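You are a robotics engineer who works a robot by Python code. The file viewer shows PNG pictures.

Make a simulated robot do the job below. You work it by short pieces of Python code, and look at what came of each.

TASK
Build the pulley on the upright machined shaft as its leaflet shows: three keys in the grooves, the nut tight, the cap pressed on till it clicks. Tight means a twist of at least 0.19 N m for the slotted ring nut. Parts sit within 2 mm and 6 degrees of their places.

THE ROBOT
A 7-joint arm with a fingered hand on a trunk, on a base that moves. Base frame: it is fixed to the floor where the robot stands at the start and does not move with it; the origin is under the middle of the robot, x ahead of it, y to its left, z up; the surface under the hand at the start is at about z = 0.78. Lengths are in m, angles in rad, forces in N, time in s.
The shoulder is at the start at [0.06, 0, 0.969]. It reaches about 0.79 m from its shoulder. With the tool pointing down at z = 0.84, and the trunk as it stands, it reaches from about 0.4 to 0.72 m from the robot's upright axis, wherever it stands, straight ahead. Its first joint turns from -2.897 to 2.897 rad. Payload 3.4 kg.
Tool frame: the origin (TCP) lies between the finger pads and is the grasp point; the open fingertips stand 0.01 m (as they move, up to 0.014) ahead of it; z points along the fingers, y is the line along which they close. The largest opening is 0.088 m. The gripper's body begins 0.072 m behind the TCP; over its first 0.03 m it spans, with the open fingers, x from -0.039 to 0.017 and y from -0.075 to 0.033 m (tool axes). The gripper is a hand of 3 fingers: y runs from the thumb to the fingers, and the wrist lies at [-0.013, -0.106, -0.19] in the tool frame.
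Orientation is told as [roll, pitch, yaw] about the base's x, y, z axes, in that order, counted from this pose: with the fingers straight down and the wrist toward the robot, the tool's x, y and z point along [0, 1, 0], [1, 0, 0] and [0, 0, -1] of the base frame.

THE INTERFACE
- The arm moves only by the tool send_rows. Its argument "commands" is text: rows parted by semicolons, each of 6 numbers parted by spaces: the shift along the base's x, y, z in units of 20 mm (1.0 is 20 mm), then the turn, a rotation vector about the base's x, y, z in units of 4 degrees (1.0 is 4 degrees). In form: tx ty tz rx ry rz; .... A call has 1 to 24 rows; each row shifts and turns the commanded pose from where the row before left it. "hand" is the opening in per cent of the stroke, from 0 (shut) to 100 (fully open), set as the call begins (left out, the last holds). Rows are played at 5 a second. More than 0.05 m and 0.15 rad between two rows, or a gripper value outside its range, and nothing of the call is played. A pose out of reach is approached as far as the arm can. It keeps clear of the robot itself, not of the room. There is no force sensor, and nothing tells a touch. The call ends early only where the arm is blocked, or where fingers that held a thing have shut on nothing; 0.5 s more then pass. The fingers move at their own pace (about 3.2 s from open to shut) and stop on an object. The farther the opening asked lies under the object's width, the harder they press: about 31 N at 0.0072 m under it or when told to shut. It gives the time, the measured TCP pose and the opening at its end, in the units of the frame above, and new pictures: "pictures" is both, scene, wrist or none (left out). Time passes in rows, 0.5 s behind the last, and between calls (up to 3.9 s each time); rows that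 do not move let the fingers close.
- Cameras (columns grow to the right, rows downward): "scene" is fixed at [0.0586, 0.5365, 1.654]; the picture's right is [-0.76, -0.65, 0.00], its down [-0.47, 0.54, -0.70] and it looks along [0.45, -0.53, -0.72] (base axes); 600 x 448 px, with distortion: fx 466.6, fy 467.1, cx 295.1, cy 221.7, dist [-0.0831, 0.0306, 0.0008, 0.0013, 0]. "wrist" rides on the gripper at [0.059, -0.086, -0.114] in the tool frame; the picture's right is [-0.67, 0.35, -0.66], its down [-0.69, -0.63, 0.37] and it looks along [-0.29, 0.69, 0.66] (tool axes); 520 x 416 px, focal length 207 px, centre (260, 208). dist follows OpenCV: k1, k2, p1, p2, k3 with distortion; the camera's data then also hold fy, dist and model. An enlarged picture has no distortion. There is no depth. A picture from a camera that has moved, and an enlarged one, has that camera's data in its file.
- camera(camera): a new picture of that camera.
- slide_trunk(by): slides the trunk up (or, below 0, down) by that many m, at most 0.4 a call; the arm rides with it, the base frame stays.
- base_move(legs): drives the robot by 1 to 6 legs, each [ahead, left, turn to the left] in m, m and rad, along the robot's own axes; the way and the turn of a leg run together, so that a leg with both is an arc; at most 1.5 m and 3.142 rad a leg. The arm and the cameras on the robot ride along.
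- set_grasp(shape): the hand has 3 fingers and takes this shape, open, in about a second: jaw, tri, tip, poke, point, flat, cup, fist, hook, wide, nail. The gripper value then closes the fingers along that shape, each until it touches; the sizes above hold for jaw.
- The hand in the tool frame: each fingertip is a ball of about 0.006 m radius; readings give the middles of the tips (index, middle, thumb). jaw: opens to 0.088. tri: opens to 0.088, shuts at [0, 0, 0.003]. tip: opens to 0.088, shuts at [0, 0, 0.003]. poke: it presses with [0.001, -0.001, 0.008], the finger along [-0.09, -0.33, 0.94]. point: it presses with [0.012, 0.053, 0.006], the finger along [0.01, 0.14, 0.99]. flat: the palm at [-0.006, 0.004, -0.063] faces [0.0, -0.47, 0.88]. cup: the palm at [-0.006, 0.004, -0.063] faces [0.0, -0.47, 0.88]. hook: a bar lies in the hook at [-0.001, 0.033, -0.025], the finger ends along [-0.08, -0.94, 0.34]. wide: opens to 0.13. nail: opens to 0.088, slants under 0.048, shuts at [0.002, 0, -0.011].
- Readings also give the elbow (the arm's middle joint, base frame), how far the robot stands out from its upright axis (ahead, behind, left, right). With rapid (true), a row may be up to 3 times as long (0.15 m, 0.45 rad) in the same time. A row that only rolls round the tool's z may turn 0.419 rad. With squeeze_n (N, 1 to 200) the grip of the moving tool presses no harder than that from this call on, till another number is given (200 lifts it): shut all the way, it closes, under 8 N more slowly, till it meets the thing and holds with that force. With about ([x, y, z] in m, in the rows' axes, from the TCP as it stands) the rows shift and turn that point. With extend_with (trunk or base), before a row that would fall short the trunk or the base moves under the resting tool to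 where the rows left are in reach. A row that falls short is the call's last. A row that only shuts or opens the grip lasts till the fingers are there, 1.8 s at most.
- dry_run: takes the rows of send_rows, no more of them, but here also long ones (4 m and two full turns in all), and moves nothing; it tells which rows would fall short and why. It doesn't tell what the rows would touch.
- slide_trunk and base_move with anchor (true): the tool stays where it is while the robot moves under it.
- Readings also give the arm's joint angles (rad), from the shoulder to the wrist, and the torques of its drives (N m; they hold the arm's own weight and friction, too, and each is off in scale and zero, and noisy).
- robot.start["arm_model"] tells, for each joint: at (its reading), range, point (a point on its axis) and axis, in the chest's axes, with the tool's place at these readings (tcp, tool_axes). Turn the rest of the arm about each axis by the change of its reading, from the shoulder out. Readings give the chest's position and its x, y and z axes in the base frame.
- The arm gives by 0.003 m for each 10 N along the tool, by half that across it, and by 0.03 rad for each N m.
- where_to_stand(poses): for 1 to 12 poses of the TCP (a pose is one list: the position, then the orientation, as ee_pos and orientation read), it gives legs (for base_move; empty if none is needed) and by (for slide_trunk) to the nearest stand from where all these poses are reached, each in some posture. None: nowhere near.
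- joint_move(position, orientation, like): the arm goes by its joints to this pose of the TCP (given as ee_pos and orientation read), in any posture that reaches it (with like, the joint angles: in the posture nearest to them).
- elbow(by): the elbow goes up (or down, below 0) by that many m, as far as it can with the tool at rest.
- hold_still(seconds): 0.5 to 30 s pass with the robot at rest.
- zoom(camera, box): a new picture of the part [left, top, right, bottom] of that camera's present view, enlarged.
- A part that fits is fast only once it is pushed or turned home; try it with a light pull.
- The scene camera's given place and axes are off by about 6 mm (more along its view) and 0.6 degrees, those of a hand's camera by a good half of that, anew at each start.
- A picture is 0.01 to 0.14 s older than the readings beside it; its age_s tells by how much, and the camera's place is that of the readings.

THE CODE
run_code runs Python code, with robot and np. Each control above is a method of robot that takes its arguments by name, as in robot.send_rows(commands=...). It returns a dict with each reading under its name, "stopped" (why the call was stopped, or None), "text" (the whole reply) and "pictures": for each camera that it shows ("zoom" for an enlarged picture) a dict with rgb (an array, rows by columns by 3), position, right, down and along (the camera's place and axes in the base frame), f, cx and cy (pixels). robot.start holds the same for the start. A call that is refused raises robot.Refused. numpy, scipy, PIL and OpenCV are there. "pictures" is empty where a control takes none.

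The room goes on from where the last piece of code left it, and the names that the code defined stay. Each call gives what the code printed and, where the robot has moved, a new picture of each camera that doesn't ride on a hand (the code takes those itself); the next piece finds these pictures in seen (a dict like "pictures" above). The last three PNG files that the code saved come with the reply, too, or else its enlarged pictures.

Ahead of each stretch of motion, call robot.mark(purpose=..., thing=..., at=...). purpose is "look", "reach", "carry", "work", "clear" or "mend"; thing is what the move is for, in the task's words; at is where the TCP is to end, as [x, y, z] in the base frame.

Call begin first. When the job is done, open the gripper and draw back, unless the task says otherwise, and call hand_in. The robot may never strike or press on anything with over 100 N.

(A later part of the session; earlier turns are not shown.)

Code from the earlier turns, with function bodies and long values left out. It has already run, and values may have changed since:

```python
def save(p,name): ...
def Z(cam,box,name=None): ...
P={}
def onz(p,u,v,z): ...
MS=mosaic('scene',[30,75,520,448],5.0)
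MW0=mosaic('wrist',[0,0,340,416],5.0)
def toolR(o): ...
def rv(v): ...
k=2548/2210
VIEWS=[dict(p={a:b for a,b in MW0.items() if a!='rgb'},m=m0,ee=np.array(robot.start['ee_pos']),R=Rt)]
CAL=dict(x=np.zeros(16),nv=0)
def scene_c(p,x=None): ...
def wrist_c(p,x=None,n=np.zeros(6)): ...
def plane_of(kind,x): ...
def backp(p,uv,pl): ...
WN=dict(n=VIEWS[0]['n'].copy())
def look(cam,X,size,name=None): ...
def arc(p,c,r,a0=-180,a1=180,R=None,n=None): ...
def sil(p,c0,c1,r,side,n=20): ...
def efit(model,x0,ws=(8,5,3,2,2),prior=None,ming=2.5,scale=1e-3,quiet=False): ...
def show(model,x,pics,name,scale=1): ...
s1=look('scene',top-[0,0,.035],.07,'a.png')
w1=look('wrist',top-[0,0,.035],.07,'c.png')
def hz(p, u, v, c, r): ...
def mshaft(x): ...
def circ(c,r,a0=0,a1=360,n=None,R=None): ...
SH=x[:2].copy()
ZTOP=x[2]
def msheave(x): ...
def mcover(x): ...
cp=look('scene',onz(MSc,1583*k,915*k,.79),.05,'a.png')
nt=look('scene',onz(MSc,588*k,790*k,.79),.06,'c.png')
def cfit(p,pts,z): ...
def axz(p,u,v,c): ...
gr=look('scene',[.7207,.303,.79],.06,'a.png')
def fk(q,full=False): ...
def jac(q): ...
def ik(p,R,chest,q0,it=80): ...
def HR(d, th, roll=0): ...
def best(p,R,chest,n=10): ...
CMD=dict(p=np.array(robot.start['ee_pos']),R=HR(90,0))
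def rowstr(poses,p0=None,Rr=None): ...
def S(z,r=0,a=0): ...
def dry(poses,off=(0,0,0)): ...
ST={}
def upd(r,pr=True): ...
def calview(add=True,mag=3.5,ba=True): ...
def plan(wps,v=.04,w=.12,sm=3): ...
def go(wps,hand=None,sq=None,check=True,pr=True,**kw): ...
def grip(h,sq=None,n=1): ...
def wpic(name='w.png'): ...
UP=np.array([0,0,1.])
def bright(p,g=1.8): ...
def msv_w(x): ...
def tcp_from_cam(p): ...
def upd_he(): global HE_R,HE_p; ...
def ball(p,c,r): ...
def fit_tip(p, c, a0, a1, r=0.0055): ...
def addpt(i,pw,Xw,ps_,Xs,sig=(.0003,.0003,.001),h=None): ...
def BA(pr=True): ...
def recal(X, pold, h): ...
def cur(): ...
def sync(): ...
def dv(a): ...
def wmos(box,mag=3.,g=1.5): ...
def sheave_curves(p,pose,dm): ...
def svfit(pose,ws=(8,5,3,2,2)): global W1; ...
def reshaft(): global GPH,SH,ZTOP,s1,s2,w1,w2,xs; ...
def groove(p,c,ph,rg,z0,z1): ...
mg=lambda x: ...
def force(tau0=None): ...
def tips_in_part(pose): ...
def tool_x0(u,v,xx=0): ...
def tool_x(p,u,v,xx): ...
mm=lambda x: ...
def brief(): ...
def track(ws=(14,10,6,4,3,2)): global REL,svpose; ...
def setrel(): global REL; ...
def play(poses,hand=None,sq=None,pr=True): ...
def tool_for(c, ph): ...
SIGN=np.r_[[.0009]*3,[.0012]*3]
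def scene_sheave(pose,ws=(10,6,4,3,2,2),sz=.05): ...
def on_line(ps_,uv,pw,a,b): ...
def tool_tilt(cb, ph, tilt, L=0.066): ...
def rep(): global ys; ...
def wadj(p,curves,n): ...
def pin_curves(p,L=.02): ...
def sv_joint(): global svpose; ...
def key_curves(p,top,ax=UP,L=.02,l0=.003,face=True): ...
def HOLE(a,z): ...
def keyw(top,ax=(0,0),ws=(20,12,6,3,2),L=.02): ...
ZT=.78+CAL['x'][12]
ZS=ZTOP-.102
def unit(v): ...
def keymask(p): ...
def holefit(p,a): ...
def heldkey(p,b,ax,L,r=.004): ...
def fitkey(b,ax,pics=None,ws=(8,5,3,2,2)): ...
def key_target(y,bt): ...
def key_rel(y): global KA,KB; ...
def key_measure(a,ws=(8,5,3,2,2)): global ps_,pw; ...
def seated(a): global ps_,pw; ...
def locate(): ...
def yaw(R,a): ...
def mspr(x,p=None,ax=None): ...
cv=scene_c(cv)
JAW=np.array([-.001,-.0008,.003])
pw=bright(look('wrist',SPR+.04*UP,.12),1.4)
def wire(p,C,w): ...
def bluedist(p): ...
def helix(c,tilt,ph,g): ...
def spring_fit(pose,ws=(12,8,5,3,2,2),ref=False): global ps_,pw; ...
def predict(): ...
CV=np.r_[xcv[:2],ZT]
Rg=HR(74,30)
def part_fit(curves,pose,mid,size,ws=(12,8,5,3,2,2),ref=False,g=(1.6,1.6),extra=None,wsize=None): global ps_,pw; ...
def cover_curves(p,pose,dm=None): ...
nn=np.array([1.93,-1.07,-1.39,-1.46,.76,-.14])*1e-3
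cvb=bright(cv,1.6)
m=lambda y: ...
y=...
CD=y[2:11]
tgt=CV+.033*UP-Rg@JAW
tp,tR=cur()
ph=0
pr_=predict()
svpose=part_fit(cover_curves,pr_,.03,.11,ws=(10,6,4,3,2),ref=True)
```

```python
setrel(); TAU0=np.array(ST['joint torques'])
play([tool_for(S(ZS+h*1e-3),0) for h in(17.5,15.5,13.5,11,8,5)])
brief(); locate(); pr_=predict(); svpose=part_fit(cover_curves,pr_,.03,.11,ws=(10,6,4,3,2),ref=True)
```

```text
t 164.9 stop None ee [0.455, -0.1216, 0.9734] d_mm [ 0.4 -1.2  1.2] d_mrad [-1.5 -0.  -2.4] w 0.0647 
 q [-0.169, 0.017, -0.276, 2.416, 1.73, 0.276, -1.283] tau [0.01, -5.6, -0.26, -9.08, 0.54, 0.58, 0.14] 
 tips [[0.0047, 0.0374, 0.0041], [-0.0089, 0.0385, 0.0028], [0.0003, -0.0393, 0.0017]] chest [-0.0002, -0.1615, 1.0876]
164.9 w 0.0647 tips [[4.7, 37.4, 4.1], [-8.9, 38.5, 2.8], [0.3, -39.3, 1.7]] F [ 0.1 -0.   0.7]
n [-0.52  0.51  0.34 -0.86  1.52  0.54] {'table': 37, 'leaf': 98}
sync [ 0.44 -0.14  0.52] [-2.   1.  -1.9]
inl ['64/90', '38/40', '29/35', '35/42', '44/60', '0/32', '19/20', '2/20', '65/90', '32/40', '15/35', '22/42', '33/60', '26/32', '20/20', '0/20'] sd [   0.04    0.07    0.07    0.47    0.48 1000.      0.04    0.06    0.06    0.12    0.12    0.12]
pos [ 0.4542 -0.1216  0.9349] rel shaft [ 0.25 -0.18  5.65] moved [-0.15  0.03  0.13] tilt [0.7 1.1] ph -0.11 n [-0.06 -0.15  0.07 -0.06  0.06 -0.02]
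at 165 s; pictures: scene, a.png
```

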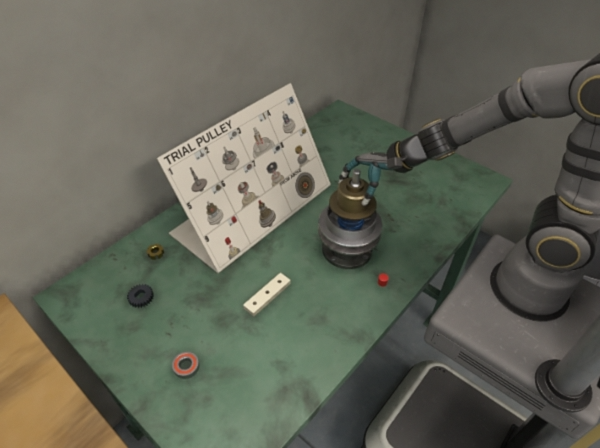

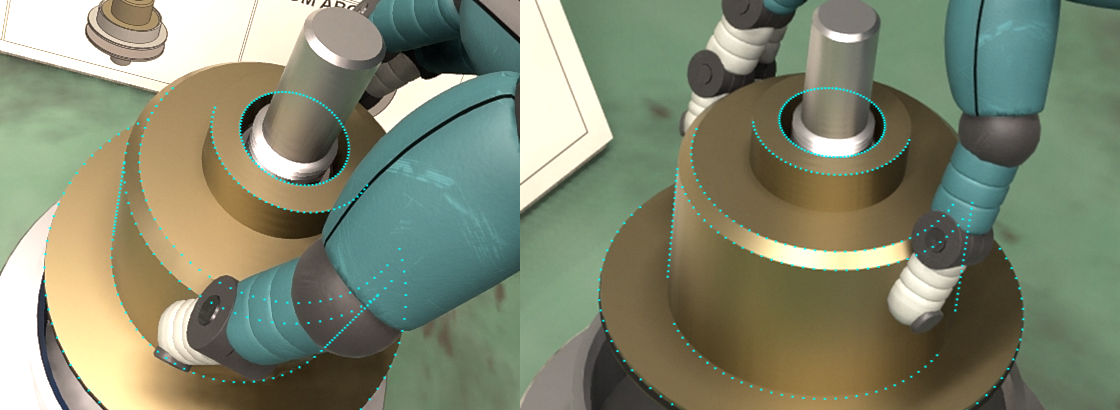

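```python
setrel()
play([tool_for(S(ZS+h*1e-3),0) for h in(3.5,1.5,-.5,-2.5,-5)])
brief(); locate(); pr_=predict(); svpose=part_fit(cover_curves,pr_,.03,.11,ws=(10,6,4,3,2),ref=True)
if svpose[2]<ZS-.003 and abs(svpose[3:5]).max()<.02:
    setrel(); play([tool_for(S(ZS+h*1e-3),0) for h in(-8,-13,-17,-20,-22.5,-25)])
    brief(); locate(); pr_=predict(); svpose=part_fit(cover_curves,pr_,.03,.11,ws=(10,6,4,3,2),ref=True)
```

```text
t 166.4 stop None ee [0.4553, -0.121, 0.9635] d_mm [ 0.6 -0.5  1.3] d_mrad [ 2.2 -0.3 -2.3] w 0.064 
 q [-0.169, 0.052, -0.278, 2.423, 1.861, 0.293, -1.414] tau [-0.07, -5.83, -0.45, -9.35, 0.58, 0.81, 0.18] 
 tips [[0.0047, 0.0374, 0.0041], [-0.0091, 0.0374, 0.0043], [0.0011, -0.0395, 0.0032]] chest [-0.0004, -0.1615, 1.0875]
166.4 w 0.064 tips [[4.7, 37.4, 4.1], [-9.1, 37.4, 4.3], [1.1, -39.5, 3.2]] F [-0.1  0.2  2. ]
n [-0.24  0.06  0.   -0.53  0.97 -1.36] {'table': 36, 'leaf': 99}
sync [ 0.41 -0.24  0.32] [ 0.9  1.4 -1.3]
inl ['50/90', '39/40', '25/35', '35/42', '44/60', '0/32', '18/20', '7/20', '52/90', '31/40', '15/35', '23/42', '31/60', '24/32', '20/20', '0/20'] sd [   0.04    0.07    0.07    0.47    0.49 1000.      0.04    0.06    0.06    0.12    0.12    0.12]
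pos [ 0.454  -0.1211  0.9246] rel shaft [-0.01  0.29 -4.59] moved [-0.36  0.49  0.09] tilt [7.2 2.9] ph -0.07 n [-0.04  0.05 -0.08 -0.    0.05  0.01]
t 168.1 stop None ee [0.4551, -0.1219, 0.9406] d_mm [ 0.1 -1.2 -1.4] d_mrad [-0.1 -3.6 -2.3] w 0.064 
 q [-0.185, 0.127, -0.293, 2.436, 2.117, 0.342, -1.672] tau [0.64, -6.14, -1.09, -7.93, 0.43, 0.6, 0.15] 
 tips [[0.0047, 0.0377, 0.0027], [-0.0098, 0.0369, 0.0034], [-0.0001, -0.0397, 0.0029]] chest [0.0, -0.1612, 1.0876]
168.1 w 0.064 tips [[4.7, 37.7, 2.7], [-9.8, 36.9, 3.4], [-0.1, -39.7, 2.9]] F [-4.9 -1.7  5.1]
n [ 0.31  0.18 -0.4   0.24  0.99  0.16] {'table': 27, 'leaf': 93}
sync [ 0.09 -0.2  -1.35] [-0.2 -4.2 -1.6]
inl ['36/90', '39/40', '26/35', '35/42', '25/60', '1/32', '18/20', '7/20', '44/90', '30/40', '17/35', '23/42', '27/60', '24/32', '20/20', '1/20'] sd [   0.05    0.07    0.08    0.51    0.54 1000.      0.04    0.06    0.07    0.12    0.12    0.12]
pos [ 0.4539 -0.122   0.9028] rel shaft [ -0.14  -0.66 -26.48] moved [-0.39 -0.46 -0.13] tilt [-7.3  2.8] ph -0.09 n [-0.07 -0.05  0.01 -0.03  0.06 -0.01]
at 168 s; pictures: scene, a.png
```

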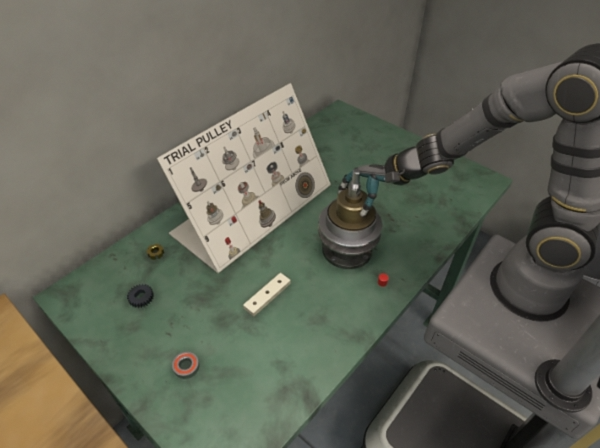

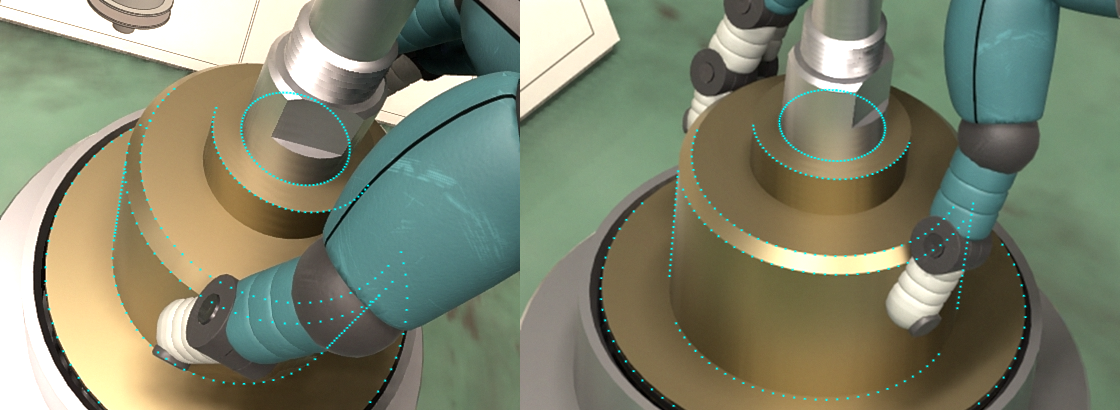

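```python
p0=CMD['p'].copy()
play([(p0+np.array([0,.3,-dz])*1e-3,CMD['R']) for dz in(2,4,6)]); brief()
robot.mark(purpose='clear',thing='brass spring cover',at=S(1.07,.03,254).tolist())
grip(92)
locate(); svpose=part_fit(cover_curves,np.r_[S(ZS-.031),0,0,0],.03,.11,ws=(14,10,6,4,3,2),ref=True)
# the remaining parts
b=scene_c(P['bearing']); c=cfit(b,[(179,245),(325,113),(429,208),(285,342),(220,160),(385,298)],ZT+.015); BRG=np.r_[c[:2],ZT]; print('bearing',c)
gr=scene_c(gr); nt=scene_c(nt); cp=scene_c(cp)
GEAR=np.r_[onz(gr,292,200,ZT+.014)[:2],ZT]; print('gear',GEAR,[onz(gr,*a,ZT+.014)[:2]-GEAR[:2] for a in[(207,205),(279,134),(380,193),(305,266)]], 'thick',axz(gr,302,187,onz(gr,279,134,ZT+.014))-ZT)
c=cfit(nt,[(213,285),(298,292),(335,281),(408,226),(422,199),(404,137),(380,119),(297,109),(261,120),(188,172),(172,199),(188,264)],ZT+.014); NUT=np.r_[c[:2],ZT]; print('nut',c)
c=cfit(cp,[(218,256),(240,299),(300,320),(345,306),(361,283)],ZT); CAP=c[:3]; print('cap',c,axz(cp,308,178,c)-ZT)
print('leaflet',backp(scene_c(MS),np.array([(595,382),(1181,55),(1354,498),(866,884)])*k,plane_of('leaf',CAL['x'])),onz(scene_c(MS),647*k,709*k,ZT))
```

```text
t 169.1 stop None ee [0.4555, -0.1225, 0.9392] d_mm [ 0.4 -1.9  4.5] d_mrad [ 1.3 -5.9 -0.7] w 0.0639 
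 q [-0.188, 0.138, -0.297, 2.436, 2.147, 0.353, -1.698] tau [0.58, -3.13, -0.93, -4.04, 0.1, -0.32, -0.12] 
 tips [[0.0052, 0.0372, 0.0034], [-0.0094, 0.0375, 0.0034], [-0.0001, -0.0397, 0.0029]] chest [-0.0008, -0.1613, 1.0878]
169.1 w 0.0639 tips [[5.2, 37.2, 3.4], [-9.4, 37.5, 3.4], [-0.1, -39.7, 2.9]] F [-7.  -1.8 -2. ]
t 170.5 stop None ee [0.4549, -0.1205, 0.9344] d_mm [-0.2  0.1 -0.3] d_mrad [ 0.1  0.6 -0.7] w 0.0803 
 q [-0.192, 0.152, -0.298, 2.436, 2.168, 0.358, -1.719] tau [-0.01, -4.52, -0.38, -5.43, 0.12, 0.31, 0.02] 
 tips [[0.0051, 0.0462, 0.0027], [-0.0086, 0.0462, 0.0027], [0.0, -0.0488, 0.0023]] chest [-0.0004, -0.1616, 1.0876]
n [-0.48  0.43 -0.37  0.49 -0.89 -0.38] {'table': 27, 'leaf': 89}
sync [-0.19  0.1   0.05] [ 0.5  0.8 -0.1]
inl ['40/90', '38/40', '27/35', '38/42', '26/60', '0/32', '17/20', '4/20', '45/90', '31/40', '16/35', '26/42', '32/60', '20/32', '19/20', '10/20'] sd [   0.04    0.07    0.08    0.49    0.53 1000.      0.04    0.06    0.07    0.12    0.12    0.12]
pos [ 0.4536 -0.1217  0.8991] rel shaft [ -0.35  -0.29 -30.09] moved [-0.35 -0.29  0.91] tilt [-2.2 -2.9] ph 0.0 n [-0.13 -0.12  0.01 -0.04  0.06 -0.02]
bearing [0.5116 0.3438 0.7956 0.0258]
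gear [0.7209 0.3016 0.7806] [array([0.0087, 0.0088]), array([ 0.0114, -0.0059]), array([-0.0088, -0.0093]), array([-0.0112,  0.0058])] thick 0.0004158290201217163
nut [0.801  0.1978 0.7946 0.0199]
cap [ 0.3309 -0.0929  0.7806  0.0111] 0.020975948708292114
leaflet [[ 0.7879  0.1363  1.0467]
 [ 0.7805 -0.2845  1.0462]
 [ 0.6308 -0.282   0.7869]
 [ 0.6369  0.1396  0.7852]] [0.8333 0.1335 0.7806]
at 171 s; pictures: scene, a.png
```

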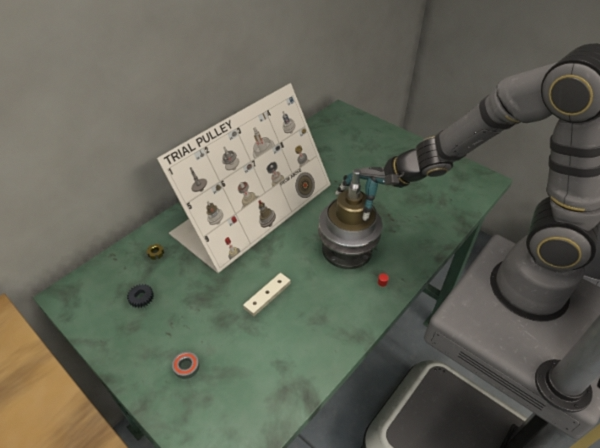

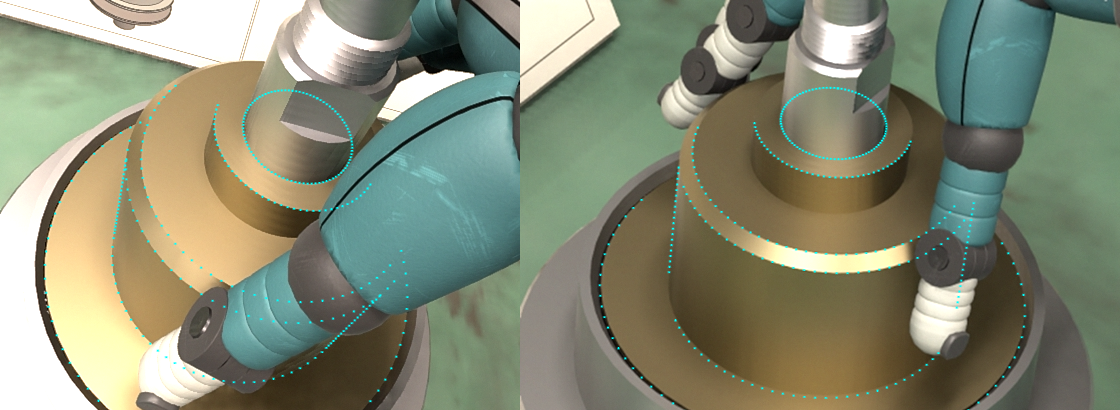

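```python
p=scene_c(Z('scene',[350,220,600,448])); save(bright(p,1.5),'a.png'); pbase=p
MWc=wrist_c(MW0,None,VIEWS[0]['n'])
for z in(.1,.2,.3): print('base front',onz(MWc,150,1462,z),onz(MWc,300,1790,z))
print('leg',onz(MWc,780,1787,0),onz(MWc,835,1820,0))
off=np.array([.083,.11+.163,0])
up=[(S(1.0,.01,254),HR(74,30)),(S(1.08),HR(74,20))]
G=lambda P_,h=.011:P_+h*UP
dry(up+[(G(BRG,.2),HR(100,8)),(G(BRG),HR(100,8)),(G(BRG,.2),HR(100,8)),(S(1.06),HR(75,8)),(S(.972),HR(75,8))],off)
dry(up+[(G(GEAR,.2),HR(80,8)),(G(GEAR),HR(80,8)),(G(GEAR,.2),HR(80,8)),(S(1.06),HR(70,8)),(S(.985),HR(70,8))],off)
dry(up+[([.65,.25,1.0],HR(75,8)),(G(NUT,.05),HR(75,8)),(G(NUT),HR(75,8)),([.65,.25,1.0],HR(75,8)),(S(1.06),HR(130,8)),(S(1.005),HR(130,8)),(S(1.005),HR(30,8)),(S(1.005),HR(-30,8)),(S(1.005),HR(-60,8)),(S(1.005),HR(-90,8))],off)
dry(up+[(G(CAP,.2),HR(0,0)),(G(CAP,.016),HR(0,0)),(S(1.06),HR(40,0))],off)
dry(up+[(G(CAP,.2),HR(120,0)),(G(CAP,.016),HR(120,0)),(S(1.06),HR(90,0))],off)
```

```text
base front [0.2402 0.0136 0.1   ] [ 0.1245 -0.2283  0.1   ]
base front [0.2372 0.0031 0.2   ] [ 0.1312 -0.2185  0.2   ]
base front [ 0.2342 -0.0074  0.3   ] [ 0.1379 -0.2086  0.3   ]
leg [ 0.2649 -0.5861  0.    ] [ 0.2643 -0.6558  0.    ]
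every row is in reach
every row is in reach
every row is in reach
would fall short: row 3, 4, 5 (row 3: joint 4 at its end (1 is at the shoulder); short by 0.038 m and 0.279 rad; another posture of the arm reaches the last pose; with ex
every row is in reach
at 171 s; pictures: scene, a.png
```

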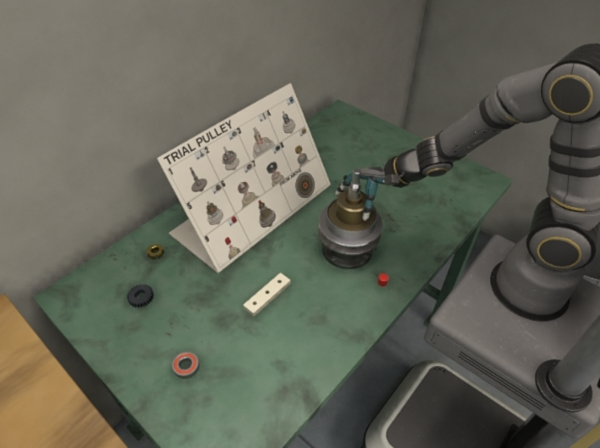

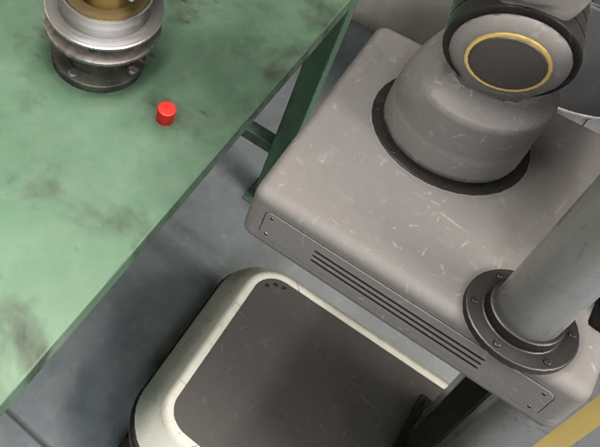

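```python
p0=CMD['p'].copy(); R_=CMD['R']
go([(p0+.04*UP-.004*dv(74),R_,.02),(S(1.075,.005,254),HR(80,16))],v=.035,hand=78,pr=False)
robot.mark(purpose='reach',thing='bearing',at=(BRG+.011*UP).tolist())
b0=np.array(ST['robot x, y, heading']); r=robot.base_move(legs=[[.081,.272,0]]); upd(r); print(r['robot x, y, heading'],r['text'][-200:])
CMD.update(p=np.array(r['ee_pos']),R=toolR(r['orientation'])); locate(); wpic()
c=bright(look('scene',S(ZS+.02),.16),1.4); save(c,'a.png')
```

```text
t 174.7 stop None ee [0.5308, 0.1454, 1.0748] d_mm [ 78.2 271.6  -0.2] d_mrad [1.9 0.7 6.5] w 0.0677 
 q [0.033, -0.209, -0.012, 2.203, 0.307, 0.489, 0.0] tau [-0.05, -3.47, -0.23, -6.77, 0.08, -0.43, 0.04] 
 tips [[0.0058, 0.0406, 0.0037], [-0.0095, 0.0405, 0.0026], [0.0, -0.0414, 0.0022]] chest [0.08, 0.1108, 1.0874]
[0.0808, 0.1097, 0.007]  y, heading: [0.0808, 0.1097, 0.007]
stands out: [0.51, 0.264, 0.275, 0.275]
chest position: [0.08, 0.1108, 1.0874]
chest axes: [[1.0, 0.0063, 0.0005], [-0.0063, 1.0, -0.0008], [-0.0005, 0.0008, 1.0]]
n [-0.35  0.48  0.02 -0.92 -0.04 -0.89] {'table': 94, 'leaf': 22}
sync [-0.57  0.89 -0.02] [0.8 0.9 1.1]
at 175 s; pictures: scene, w.png, a.png
```

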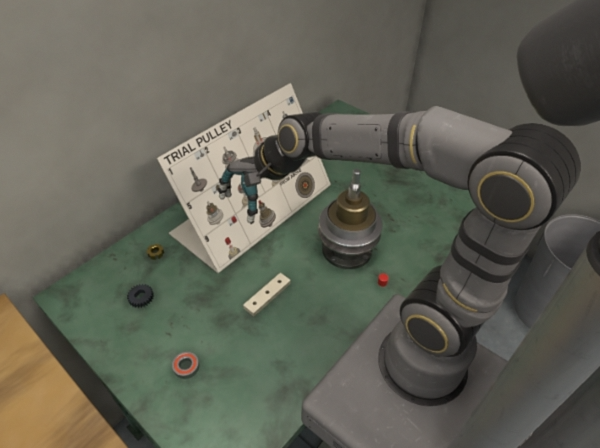

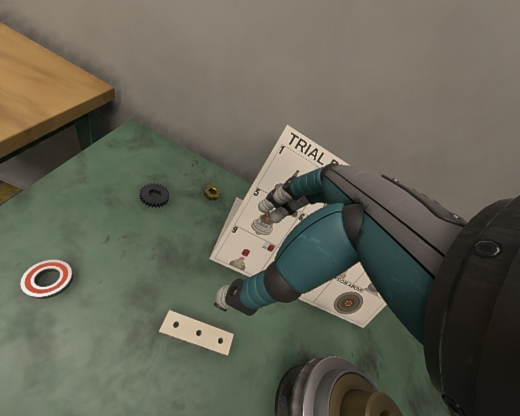

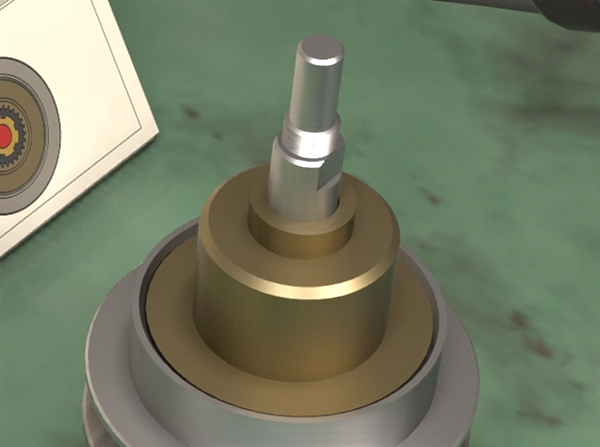

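```python
def brg_curves(p,pose,dm=None):
    r1,r2,r3,r4,H=dm if dm is not None else BD; R=rv([pose[3],pose[4],0]); n=R[:,2]; c=np.array(pose[:3])
    return [(p,arc(p,c+H*n,r1,R=R)),(p,arc(p,c+H*n,r2,-80,80,R=R)),(p,arc(p,c+H*n,r3,100,260,R=R)),(p,arc(p,c+H*n,r4,R=R)),(p,arc(p,c,r1,-80,80,R=R))]
ps_=look('scene',BRG+.008*UP,.065); pw=look('wrist',BRG+.008*UP,.08)
m=lambda y:brg_curves(ps_,np.r_[y[:3],0,0],y[3:])+brg_curves(pw,np.r_[y[:3],0,0],y[3:])
y=efit(m,np.r_[BRG,.0258,.0222,.0163,.0135,.015],ws=(6,4,3,2)); print(y); BD=y[3:]; BRG=y[:3]; show(m,y,[ps_,pw],'b.png')
gw0=bright(look('wrist',GEAR+.008*UP,.08),2); nw0=bright(look('wrist',NUT+.008*UP,.06),2)
Rg=HR(100,6); tgt=BRG+.008*UP-Rg@JAW
go([(tgt+.10*UP,Rg),(tgt+.022*UP,Rg,.025)],hand=76)
locate(); svpose=part_fit(brg_curves,np.r_[BRG,0,0,0],.008,.07,ws=(6,4,3,2),g=(1.2,1.2))
```

```text
inl ['90/90', '40/40', '40/40', '88/90', '14/40', '88/90', '40/40', '40/40', '90/90', '36/40'] sd [0.01 0.01 0.06 0.01 0.01 0.01 0.01 0.06]
[0.5118 0.3439 0.7806 0.0261 0.0224 0.0166 0.0135 0.0151]
12 rows
t 177.6 stop None ee [0.5131, 0.3438, 0.8128] d_mm [ 0.6 -0.9 -0.9] d_mrad [-3.5 -1.6 -3.5] w 0.0664 
 q [-0.307, 0.661, 0.29, 2.122, -2.335, 0.398, 2.625] tau [0.26, -6.78, 0.92, -4.27, -0.16, 0.29, 0.08] 
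 tips [[0.0058, 0.0406, 0.0037], [-0.0084, 0.0396, 0.0032], [0.0002, -0.0399, 0.0021]] chest [0.0803, 0.1108, 1.0872]
n [-1.32  0.26  0.17 -0.06  0.43 -0.48] {'table': 28, 'leaf': 0}
sync [-0.42  0.37 -0.12] [-3.7  0.3 -1.5]
inl ['47/90', '25/40', '25/40', '61/90', '8/40', '69/90', '28/40', '40/40', '89/90', '17/40'] sd [   0.24    0.09    0.44    1.21    1.25 1000.      0.22    0.19    0.47    1.03    1.03    1.19]
pos [0.512  0.3438 0.7803] rel shaft [  58.    465.21 -148.9 ] moved [ 0.19 -0.06 -0.3 ] tilt [-2.   0.1] ph 0.0 n [ 0.23 -0.01 -0.2  -0.34  0.29 -0.  ]
at 178 s; pictures: scene, b.png, a.png
```

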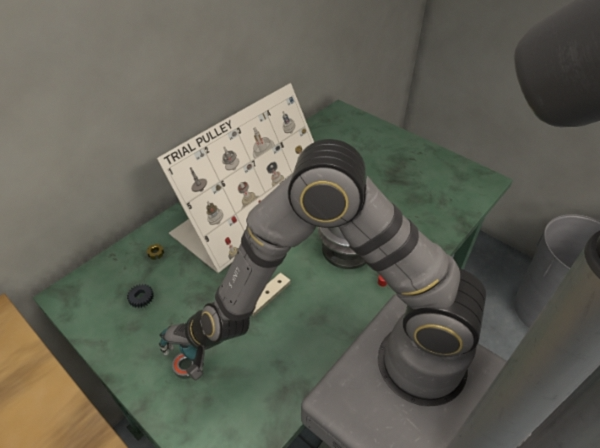

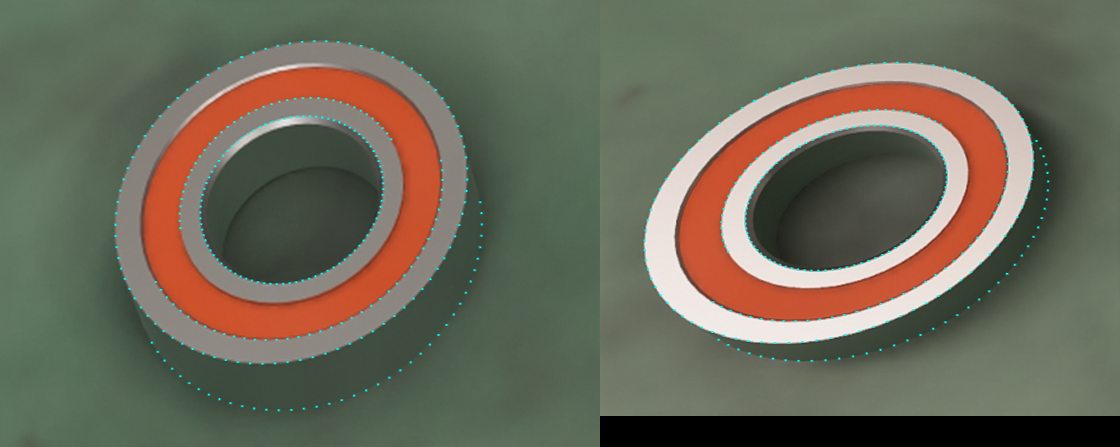

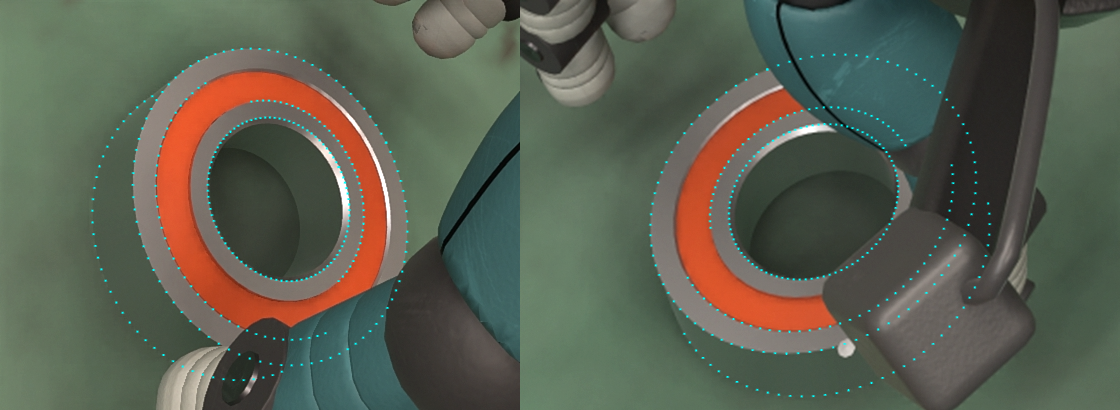

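```python
sync(); go([(tgt+.01*UP,Rg),(tgt,Rg)],v=.007,sm=2,pr=False)
locate(); play([(tgt,Rg)]*4,hand=0,sq=16)
locate(); svpose=part_fit(brg_curves,np.r_[BRG,0,0,0],.008,.07,ws=(14,10,6,4,3,2),g=(1.2,1.2)); setrel(); print(np.array(tips_in_part(svpose)))
```

```text
sync [ 0.19 -0.05 -0.21] [-0.3  0.3 -0. ]
n [-0.28  1.51  0.3   0.16  0.37 -0.06] {'table': 28, 'leaf': 0}
sync [ 0.6   0.16 -0.02] [-2.   0.   0.1]
t 180.6 stop None ee [0.5127, 0.3439, 0.7921] d_mm [ 0.2 -0.8  0.4] d_mrad [ 8.7 -1.5  0.5] w 0.046 
 q [-0.192, 0.764, 0.398, 2.101, -2.403, 0.482, 2.613] tau [-0.09, -7.41, 1.29, -3.54, -0.15, 0.33, 0.08] 
 tips [[0.0053, 0.0285, 0.0043], [-0.0094, 0.0275, 0.0034], [0.0003, -0.0314, 0.0023]] chest [0.0805, 0.1101, 1.0855]
n [ 0.1   2.55  0.25  0.64 -0.13  0.63] {'table': 27, 'leaf': 0}
sync [0.24 0.3  0.32] [10.1 -0.6 -0.4]
inl ['47/90', '31/40', '20/40', '61/90', '4/40', '57/90', '27/40', '37/40', '88/90', '20/40'] sd [   0.27    0.1     0.49    1.25    1.19 1000.      0.23    0.18    0.52    1.04    1.01    1.19]
pos [0.5116 0.3437 0.7804] rel shaft [  57.64  465.04 -148.85] moved [-0.17 -0.24 -0.25] tilt [-1.1  1. ] ph -0.0 n [ 0.17  0.   -0.31 -0.11  0.02  0.  ]
[[  30.7   23.     7.8]
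 [  30.    -5.     7. ]
 [  30.  -173.     9. ]]
at 181 s; pictures: scene, a.png
```

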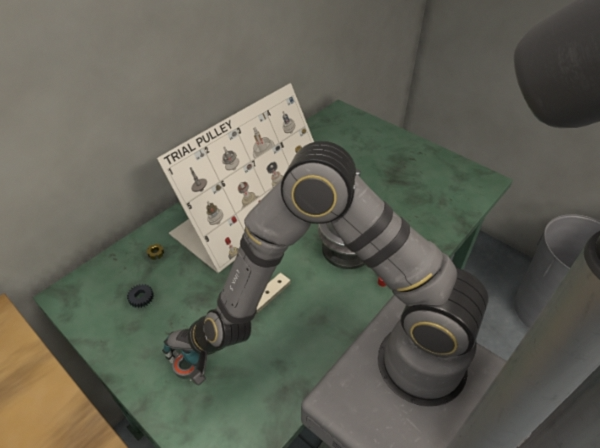

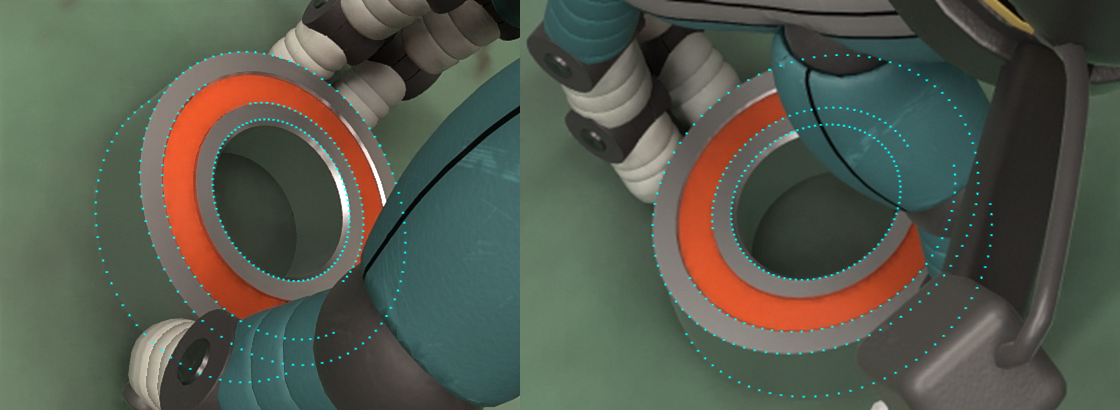

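```python
sync(); tp,tR=cur(); ph=-18
robot.mark(purpose='carry',thing='bearing',at=tool_for(S(ZS+.033),ph)[0].tolist())
go([(tp+.0003*UP,tR,.0003),(tp+.025*UP,tR,.012),tool_for([.51,.29,.96],0),tool_for([.48,.02,ZTOP+.025],ph*.7),tool_for(S(ZTOP+.022,.012,80),ph),tool_for(S(ZTOP+.005),ph)+(.012,)],v=.042,sm=3)
locate(); pr_=predict(); svpose=part_fit(brg_curves,pr_,.008,.07,ws=(20,14,10,6,4,3,2),ref=True,g=(1.2,1.3))
```

```text
sync [ 0.17 -0.01 -0.31] [-0.1  0.   0. ]
21 rows
t 185.5 stop None ee [0.455, -0.1217, 1.0485] d_mm [-0.6 -1.2  0.9] d_mrad [-3.9 -4.   3. ] w 0.0425 
 q [0.387, -0.009, -0.501, 2.056, 0.733, 0.787, -1.159] tau [-0.06, -4.24, -0.27, -6.75, 0.43, -0.24, -0.01] 
 tips [[0.0056, 0.0273, 0.0035], [-0.0102, 0.0273, 0.003], [0.0001, -0.0298, 0.0018]] chest [0.0797, 0.1097, 1.0864]
n [-0.1   0.87  0.82  0.05 -1.32 -1.15] {'table': 50, 'leaf': 94}
sync [ 0.28 -0.84  1.54] [-4.  -2.8  3.5]
inl ['56/90', '31/40', '40/40', '70/90', '33/40', '52/90', '25/40', '34/40', '76/90', '16/40'] sd [   0.05    0.08    0.07    0.6     0.74 1000.      0.04    0.06    0.06    0.12    0.12    0.12]
pos [ 0.4549 -0.123   1.0379] rel shaft [  0.92  -1.63 108.63] moved [ 0.61 -0.74  0.09] tilt [ 12.8 -15.1] ph -17.8 n [ 0.04 -0.02 -0.02  0.   -0.01  0.  ]
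at 185 s; pictures: scene, a.png
```

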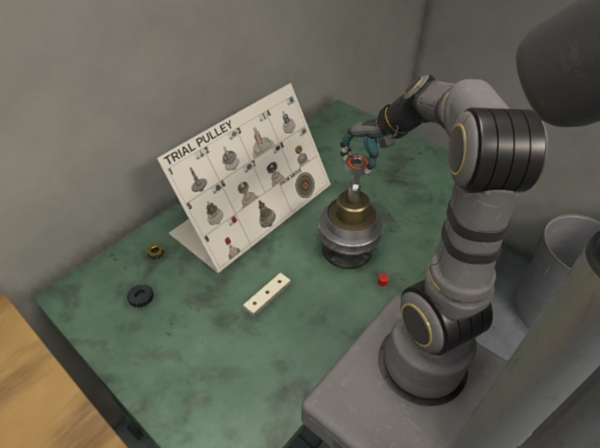

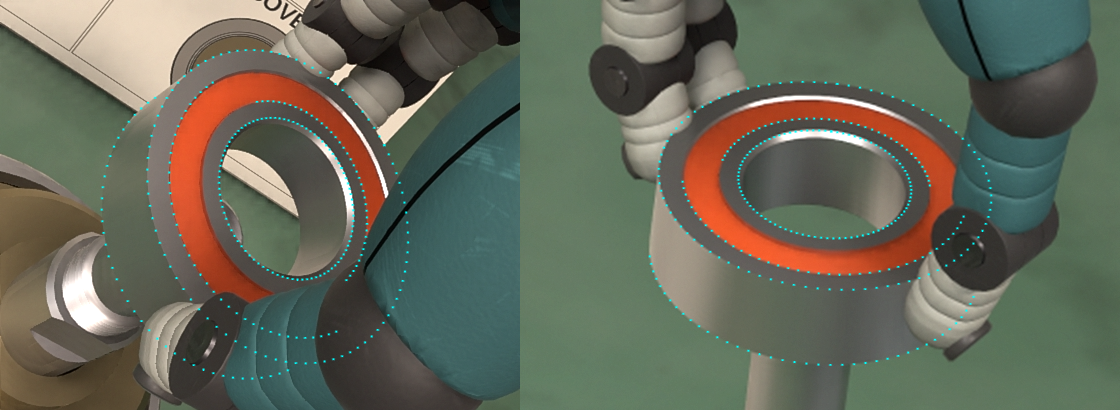

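```python
setrel()
go([tool_for(S(ZTOP-.001),ph)+(.004,),tool_for(S(ZS+.0635),ph)],v=.009,sm=3)
locate(); pr_=predict(); svpose=part_fit(brg_curves,pr_,.008,.07,ws=(10,6,4,3,2),ref=True,g=(1.2,1.3))
```

```text
9 rows
t 187.6 stop None ee [0.4561, -0.1205, 1.0038] d_mm [ 0.9 -0.9 -0.1] d_mrad [-0.8  1.8 -7. ] w 0.0425 
 q [0.393, 0.068, -0.494, 2.133, 0.866, 0.684, -1.312] tau [0.18, -4.47, -0.23, -6.65, 0.42, -0.12, 0.02] 
 tips [[0.0056, 0.0273, 0.0035], [-0.0102, 0.0273, 0.003], [0.0001, -0.0298, 0.0018]] chest [0.0797, 0.1097, 1.0864]
n [-0.11 -0.16  0.32 -0.01 -1.47 -0.48] {'table': 43, 'leaf': 91}
sync [ 0.42 -1.15 -0.11] [-0.9  0.1 -6. ]
inl ['57/90', '31/40', '26/40', '59/90', '32/40', '39/90', '26/40', '18/40', '63/90', '23/40'] sd [   0.05    0.08    0.07    0.66    0.77 1000.      0.04    0.06    0.06    0.12    0.12    0.12]
pos [ 0.4545 -0.1226  0.9926] rel shaft [ 0.46 -1.2  63.33] moved [ 0.05 -0.05 -0.07] tilt [-1.4 -0.6] ph -18.35 n [ 0.   -0.01 -0.01 -0.   -0.   -0.  ]
at 188 s; pictures: scene, a.png
```

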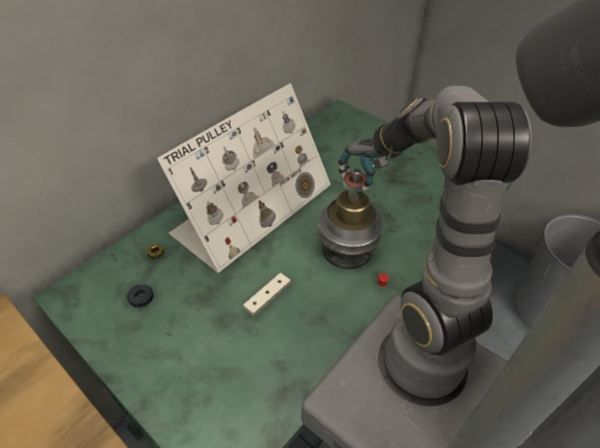

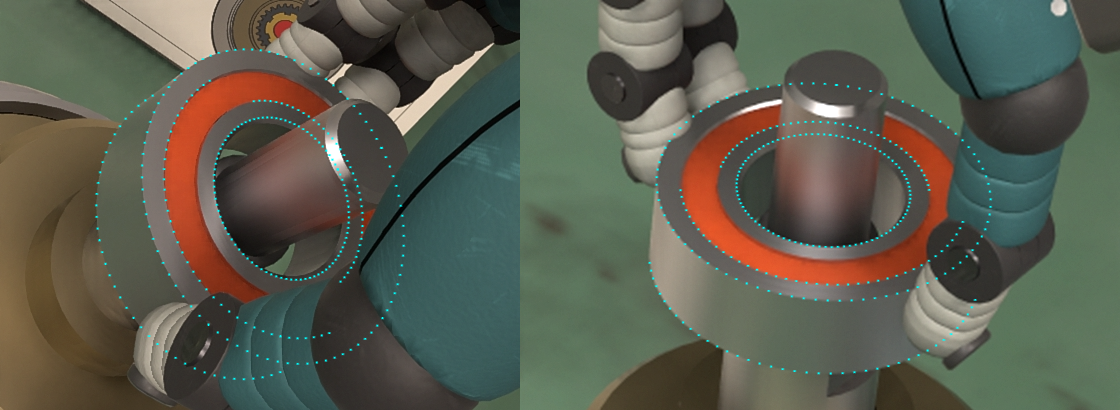

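```python
setrel(); ph=np.degrees(svpose[5]); TAU0=np.array(ST['joint torques'])
play([tool_for(S(ZS+h*1e-3),ph) for h in(62.5,61,59,56,53,51)])
brief(); locate(); pr_=predict(); svpose=part_fit(brg_curves,pr_,.008,.07,ws=(10,6,4,3,2),ref=True,g=(1.2,1.3))
if svpose[2]<ZS+.0525 and abs(svpose[3:5]).max()<.025:
    setrel(); play([tool_for(S(ZS+h*1e-3),ph) for h in(49,47,44.5,41,38)])
    brief(); locate(); pr_=predict(); svpose=part_fit(brg_curves,pr_,.008,.07,ws=(10,6,4,3,2),ref=True,g=(1.2,1.3))
c=bright(look('scene',S(ZS+.07),.13),1.4); save(c,'b.png')
```

```text
t 189.2 stop None ee [0.4535, -0.1189, 0.9912] d_mm [-1.6  0.7 -0.3] d_mrad [3.3 4.5 4. ] w 0.0425 
 q [0.4, 0.093, -0.49, 2.149, 0.909, 0.672, -1.36] tau [0.29, -4.52, -0.15, -5.95, 0.34, -0.03, 0.01] 
 tips [[0.0056, 0.0273, 0.0035], [-0.0102, 0.0273, 0.003], [0.0001, -0.0298, 0.0018]] chest [0.0798, 0.1096, 1.0864]
189.2 w 0.0425 tips [[5.6, 27.3, 3.5], [-10.2, 27.3, 3.0], [0.1, -29.8, 1.8]] F [-0.6  0.4 -0.3]
n [-0.61  0.65  0.78  0.25  0.83 -0.86] {'table': 45, 'leaf': 90}
sync [-0.87  0.43  0.36] [4.1 4.7 1.8]
inl ['53/90', '31/40', '26/40', '67/90', '32/40', '41/90', '28/40', '16/40', '63/90', '26/40'] sd [   0.05    0.07    0.07    0.68    0.78 1000.      0.04    0.06    0.06    0.12    0.12    0.12]
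pos [ 0.4531 -0.121   0.9807] rel shaft [-0.86  0.33 51.52] moved [ 0.05 -0.15  0.16] tilt [-1.5  7.3] ph -18.24 n [ 0.11 -0.06  0.05 -0.   -0.02  0.  ]
t 190.7 stop None ee [0.4544, -0.1201, 0.9761] d_mm [-0.8 -0.6 -2.3] d_mrad [-7.5 -0.2  0. ] w 0.0425 
 q [0.412, 0.124, -0.48, 2.171, 0.991, 0.646, -1.45] tau [0.28, -4.81, -0.33, -5.87, 0.35, -0.04, 0.02] 
 tips [[0.0056, 0.0273, 0.0035], [-0.0102, 0.0273, 0.003], [0.0001, -0.0298, 0.0018]] chest [0.0798, 0.1096, 1.0864]
190.7 w 0.0425 tips [[5.6, 27.3, 3.5], [-10.2, 27.3, 3.0], [0.1, -29.8, 1.8]] F [-1.   0.5  0.4]
n [-0.74 -0.26  1.21 -0.76 -0.63 -0.44] {'table': 35, 'leaf': 86}
sync [-0.51  0.22 -0.98] [-7.6  1.1  1.3]
inl ['47/90', '31/40', '23/40', '56/90', '35/40', '41/90', '28/40', '13/40', '53/90', '27/40'] sd [   0.05    0.08    0.08    0.73    0.8  1000.      0.04    0.06    0.06    0.12    0.12    0.12]
pos [ 0.4535 -0.1212  0.966 ] rel shaft [-0.48  0.13 36.76] moved [ 0.05 -0.01 -0.27] tilt [-2.  -1.4] ph -18.27 n [-0.09 -0.03 -0.05  0.    0.03 -0.01]
at 191 s; pictures: scene, a.png, b.png
```

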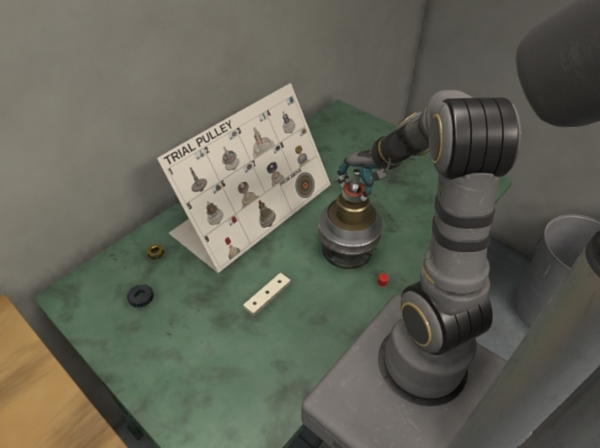

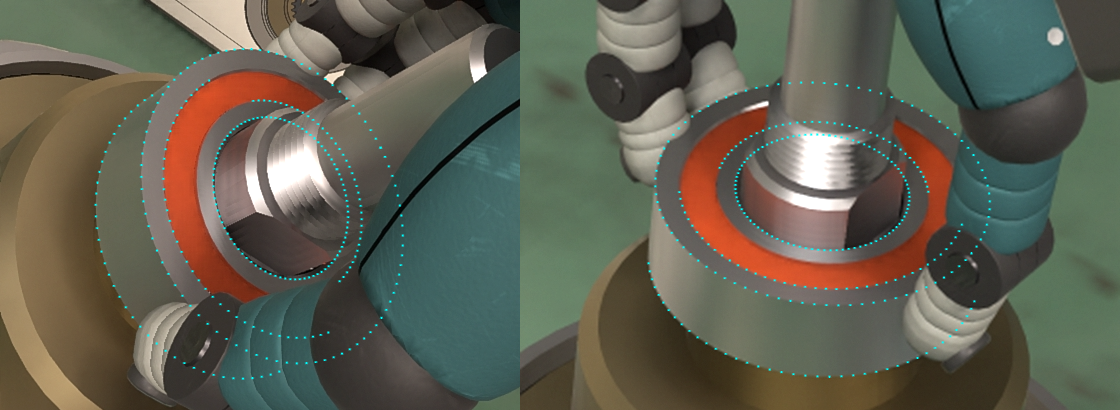

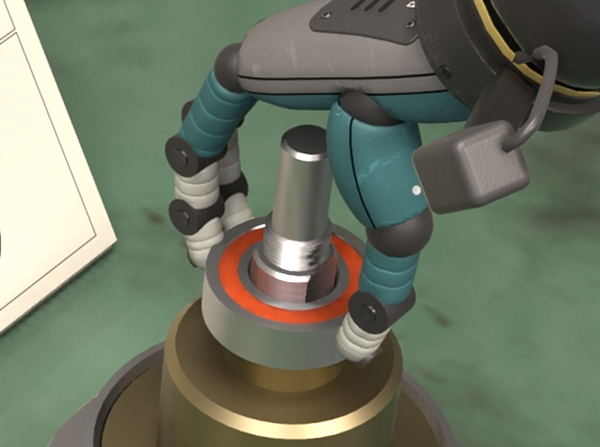

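```python
p0=CMD['p'].copy()
play([(p0+np.array([.3,0,-dz])*1e-3,CMD['R']) for dz in(2,4,5)],pr=False); brief()
robot.mark(purpose='clear',thing='bearing',at=S(1.07).tolist())
grip(70)
locate(); svpose=part_fit(brg_curves,np.r_[S(ZS+.033),0,0,0],.008,.07,ws=(10,6,4,3,2),ref=True,g=(1.2,1.3))
# gear model: double-flat bore and teeth
def gear_curves(p,pose,dm=None,bore=True):
    rb,hf,rt,rr,wt,wr,tp_,H=dm if dm is not None else GD; R=rv([pose[3],pose[4],0])@rv([0,0,pose[5]]); c=np.array(pose[:3])+H*R[:,2]; o=[]
    a=np.degrees(np.arccos(.0103/.0128)); L=np.sqrt(.0128**2-.0103**2)-.001
    if bore:
        for s in(1,-1):
            o.append((p,c+np.linspace([s*hf,-L,0],[s*hf,L,0],24)@R.T)); o.append((p,circ(c,rb,90*s-(86-a),90*s+(86-a),n=24,R=R)))
    for i in range(NT):
        Rk_=R@rv([0,0,tp_+2*np.pi*i/NT])
        for s in(1,-1): o.append((p,c+np.linspace([rr,s*wr,0],[rt,s*wt,0],7)[1:-1]@Rk_.T))
        o.append((p,c+np.linspace([rt,-wt*.5,0],[rt,wt*.5,0],3)@Rk_.T))
    return o
T_=np.array([onz(gr,*a,ZT+.014)-GEAR for a in[(338,42),(383,46),(423,60),(456,80),(291,46),(245,58),(203,78),(162,107),(129,141),(105,177),(92,215),(91,253),(104,291)]])
an=np.sort(np.degrees(np.arctan2(T_[:,1],T_[:,0]))); print(np.hypot(*T_[:,:2].T).round(4),an.round(1),360/np.diff(an).mean())
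NT=int(round(360/np.diff(an).mean())); grb=bright(gr,2); ph0=np.radians(10)
m=lambda y:gear_curves(grb,np.r_[y[:3],0,0,y[3]],np.r_[y[4:],.014])+gear_curves(gw0,np.r_[y[:3],0,0,y[3]],np.r_[y[4:],.014])
y=efit(m,np.r_[GEAR,ph0,.0128,.0103,.031,.0268,.0008,.0022,np.radians(an[6])-ph0],ws=(6,4,3,2,2),scale=np.r_[[1e-3]*3,.05,[1e-3]*6,.03],quiet=True); print(y,np.degrees(y[3]),np.degrees(y[-1])%(360/NT)); GD=np.r_[y[4:],.014]; gpose=np.r_[y[:3],0,0,y[3]]
show(m,y,[grb,gw0],'b.png')
def flat_curves(p,a,hf=.0101):
    L=np.sqrt(.0125**2-hf**2); c=np.r_[SH,0]+hf*dv(a); t=dv(a+90); z=ZTOP-.055
    return [(p,np.linspace(c+s*L*t+(z+.001)*UP,c+s*L*t+(z+.011)*UP,16)) for s in(1,-1)]
mf=lambda x:sum([flat_curves(p,np.degrees(x[0]),x[1])+[(p,np.linspace(S(x[2],x[1],np.degrees(x[0]))-.006*dv(np.degrees(x[0])+90),S(x[2],x[1],np.degrees(x[0]))+.006*dv(np.degrees(x[0])+90),20))] for p in(s1,w1)],[])
x=efit(mf,[np.radians(179.2),.0101,ZTOP-.055],ws=(4,3,2)); print(np.degrees(x[0]),x[1],x[2]-ZS)
```

```text
191.5 w 0.0423 tips [[5.6, 27.3, 3.5], [-10.2, 27.3, 3.0], [0.1, -29.8, 1.8]] F [-0.6  0.1 -0.5]
t 192.6 stop None ee [0.4553, -0.1213, 0.9724] d_mm [ 0.4 -2.  -0. ] d_mrad [-0.8 -1.2 -1.2] w 0.0611 
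 q [0.417, 0.141, -0.476, 2.171, 1.018, 0.641, -1.475] tau [-0.05, -4.68, -0.25, -5.93, 0.23, 0.0, 0.05] 
 tips [[0.0043, 0.0351, 0.0033], [-0.0102, 0.0365, 0.0031], [-0.0001, -0.0371, 0.0032]] chest [0.0797, 0.1097, 1.0864]
n [-0.04  0.7   0.71 -0.47  0.39 -0.39] {'table': 33, 'leaf': 86}
sync [ 0.59 -0.8  -0.57] [-0.5  0.1  0. ]
inl ['51/90', '39/40', '18/40', '58/90', '34/40', '48/90', '32/40', '11/40', '57/90', '27/40'] sd [   0.05    0.07    0.07    0.71    0.8  1000.      0.04    0.06    0.06    0.12    0.12    0.12]
pos [ 0.4542 -0.1213  0.9619] rel shaft [ 0.18  0.08 32.71] moved [ 0.18  0.08 -0.29] tilt [ 1.  -0.8] ph 0.0 n [-0.    0.02 -0.03  0.01  0.    0.  ]
[0.0289 0.029  0.029  0.0293 0.0289 0.0291 0.0289 0.0288 0.0288 0.029  0.029  0.0289 0.0287] [-90.8 -77.3 -63.3 -49.4 -35.6 -22.2  -9.2   5.1  19.2  32.7  46.2  60.   75.2] 26.024298799746738
[ 0.7209  0.3017  0.7806  0.143   0.0127  0.0103  0.0316 -0.1043  0.0012  0.0422 -0.4683] 8.19051753970607 0.8609492896477633
inl ['14/16', '15/16', '20/20', '16/16', '8/16', '20/20'] sd [1.38 0.01 0.03]
179.05995306117435 0.010016393239334042 0.04686936165362676
at 193 s; pictures: scene, a.png, b.png
```

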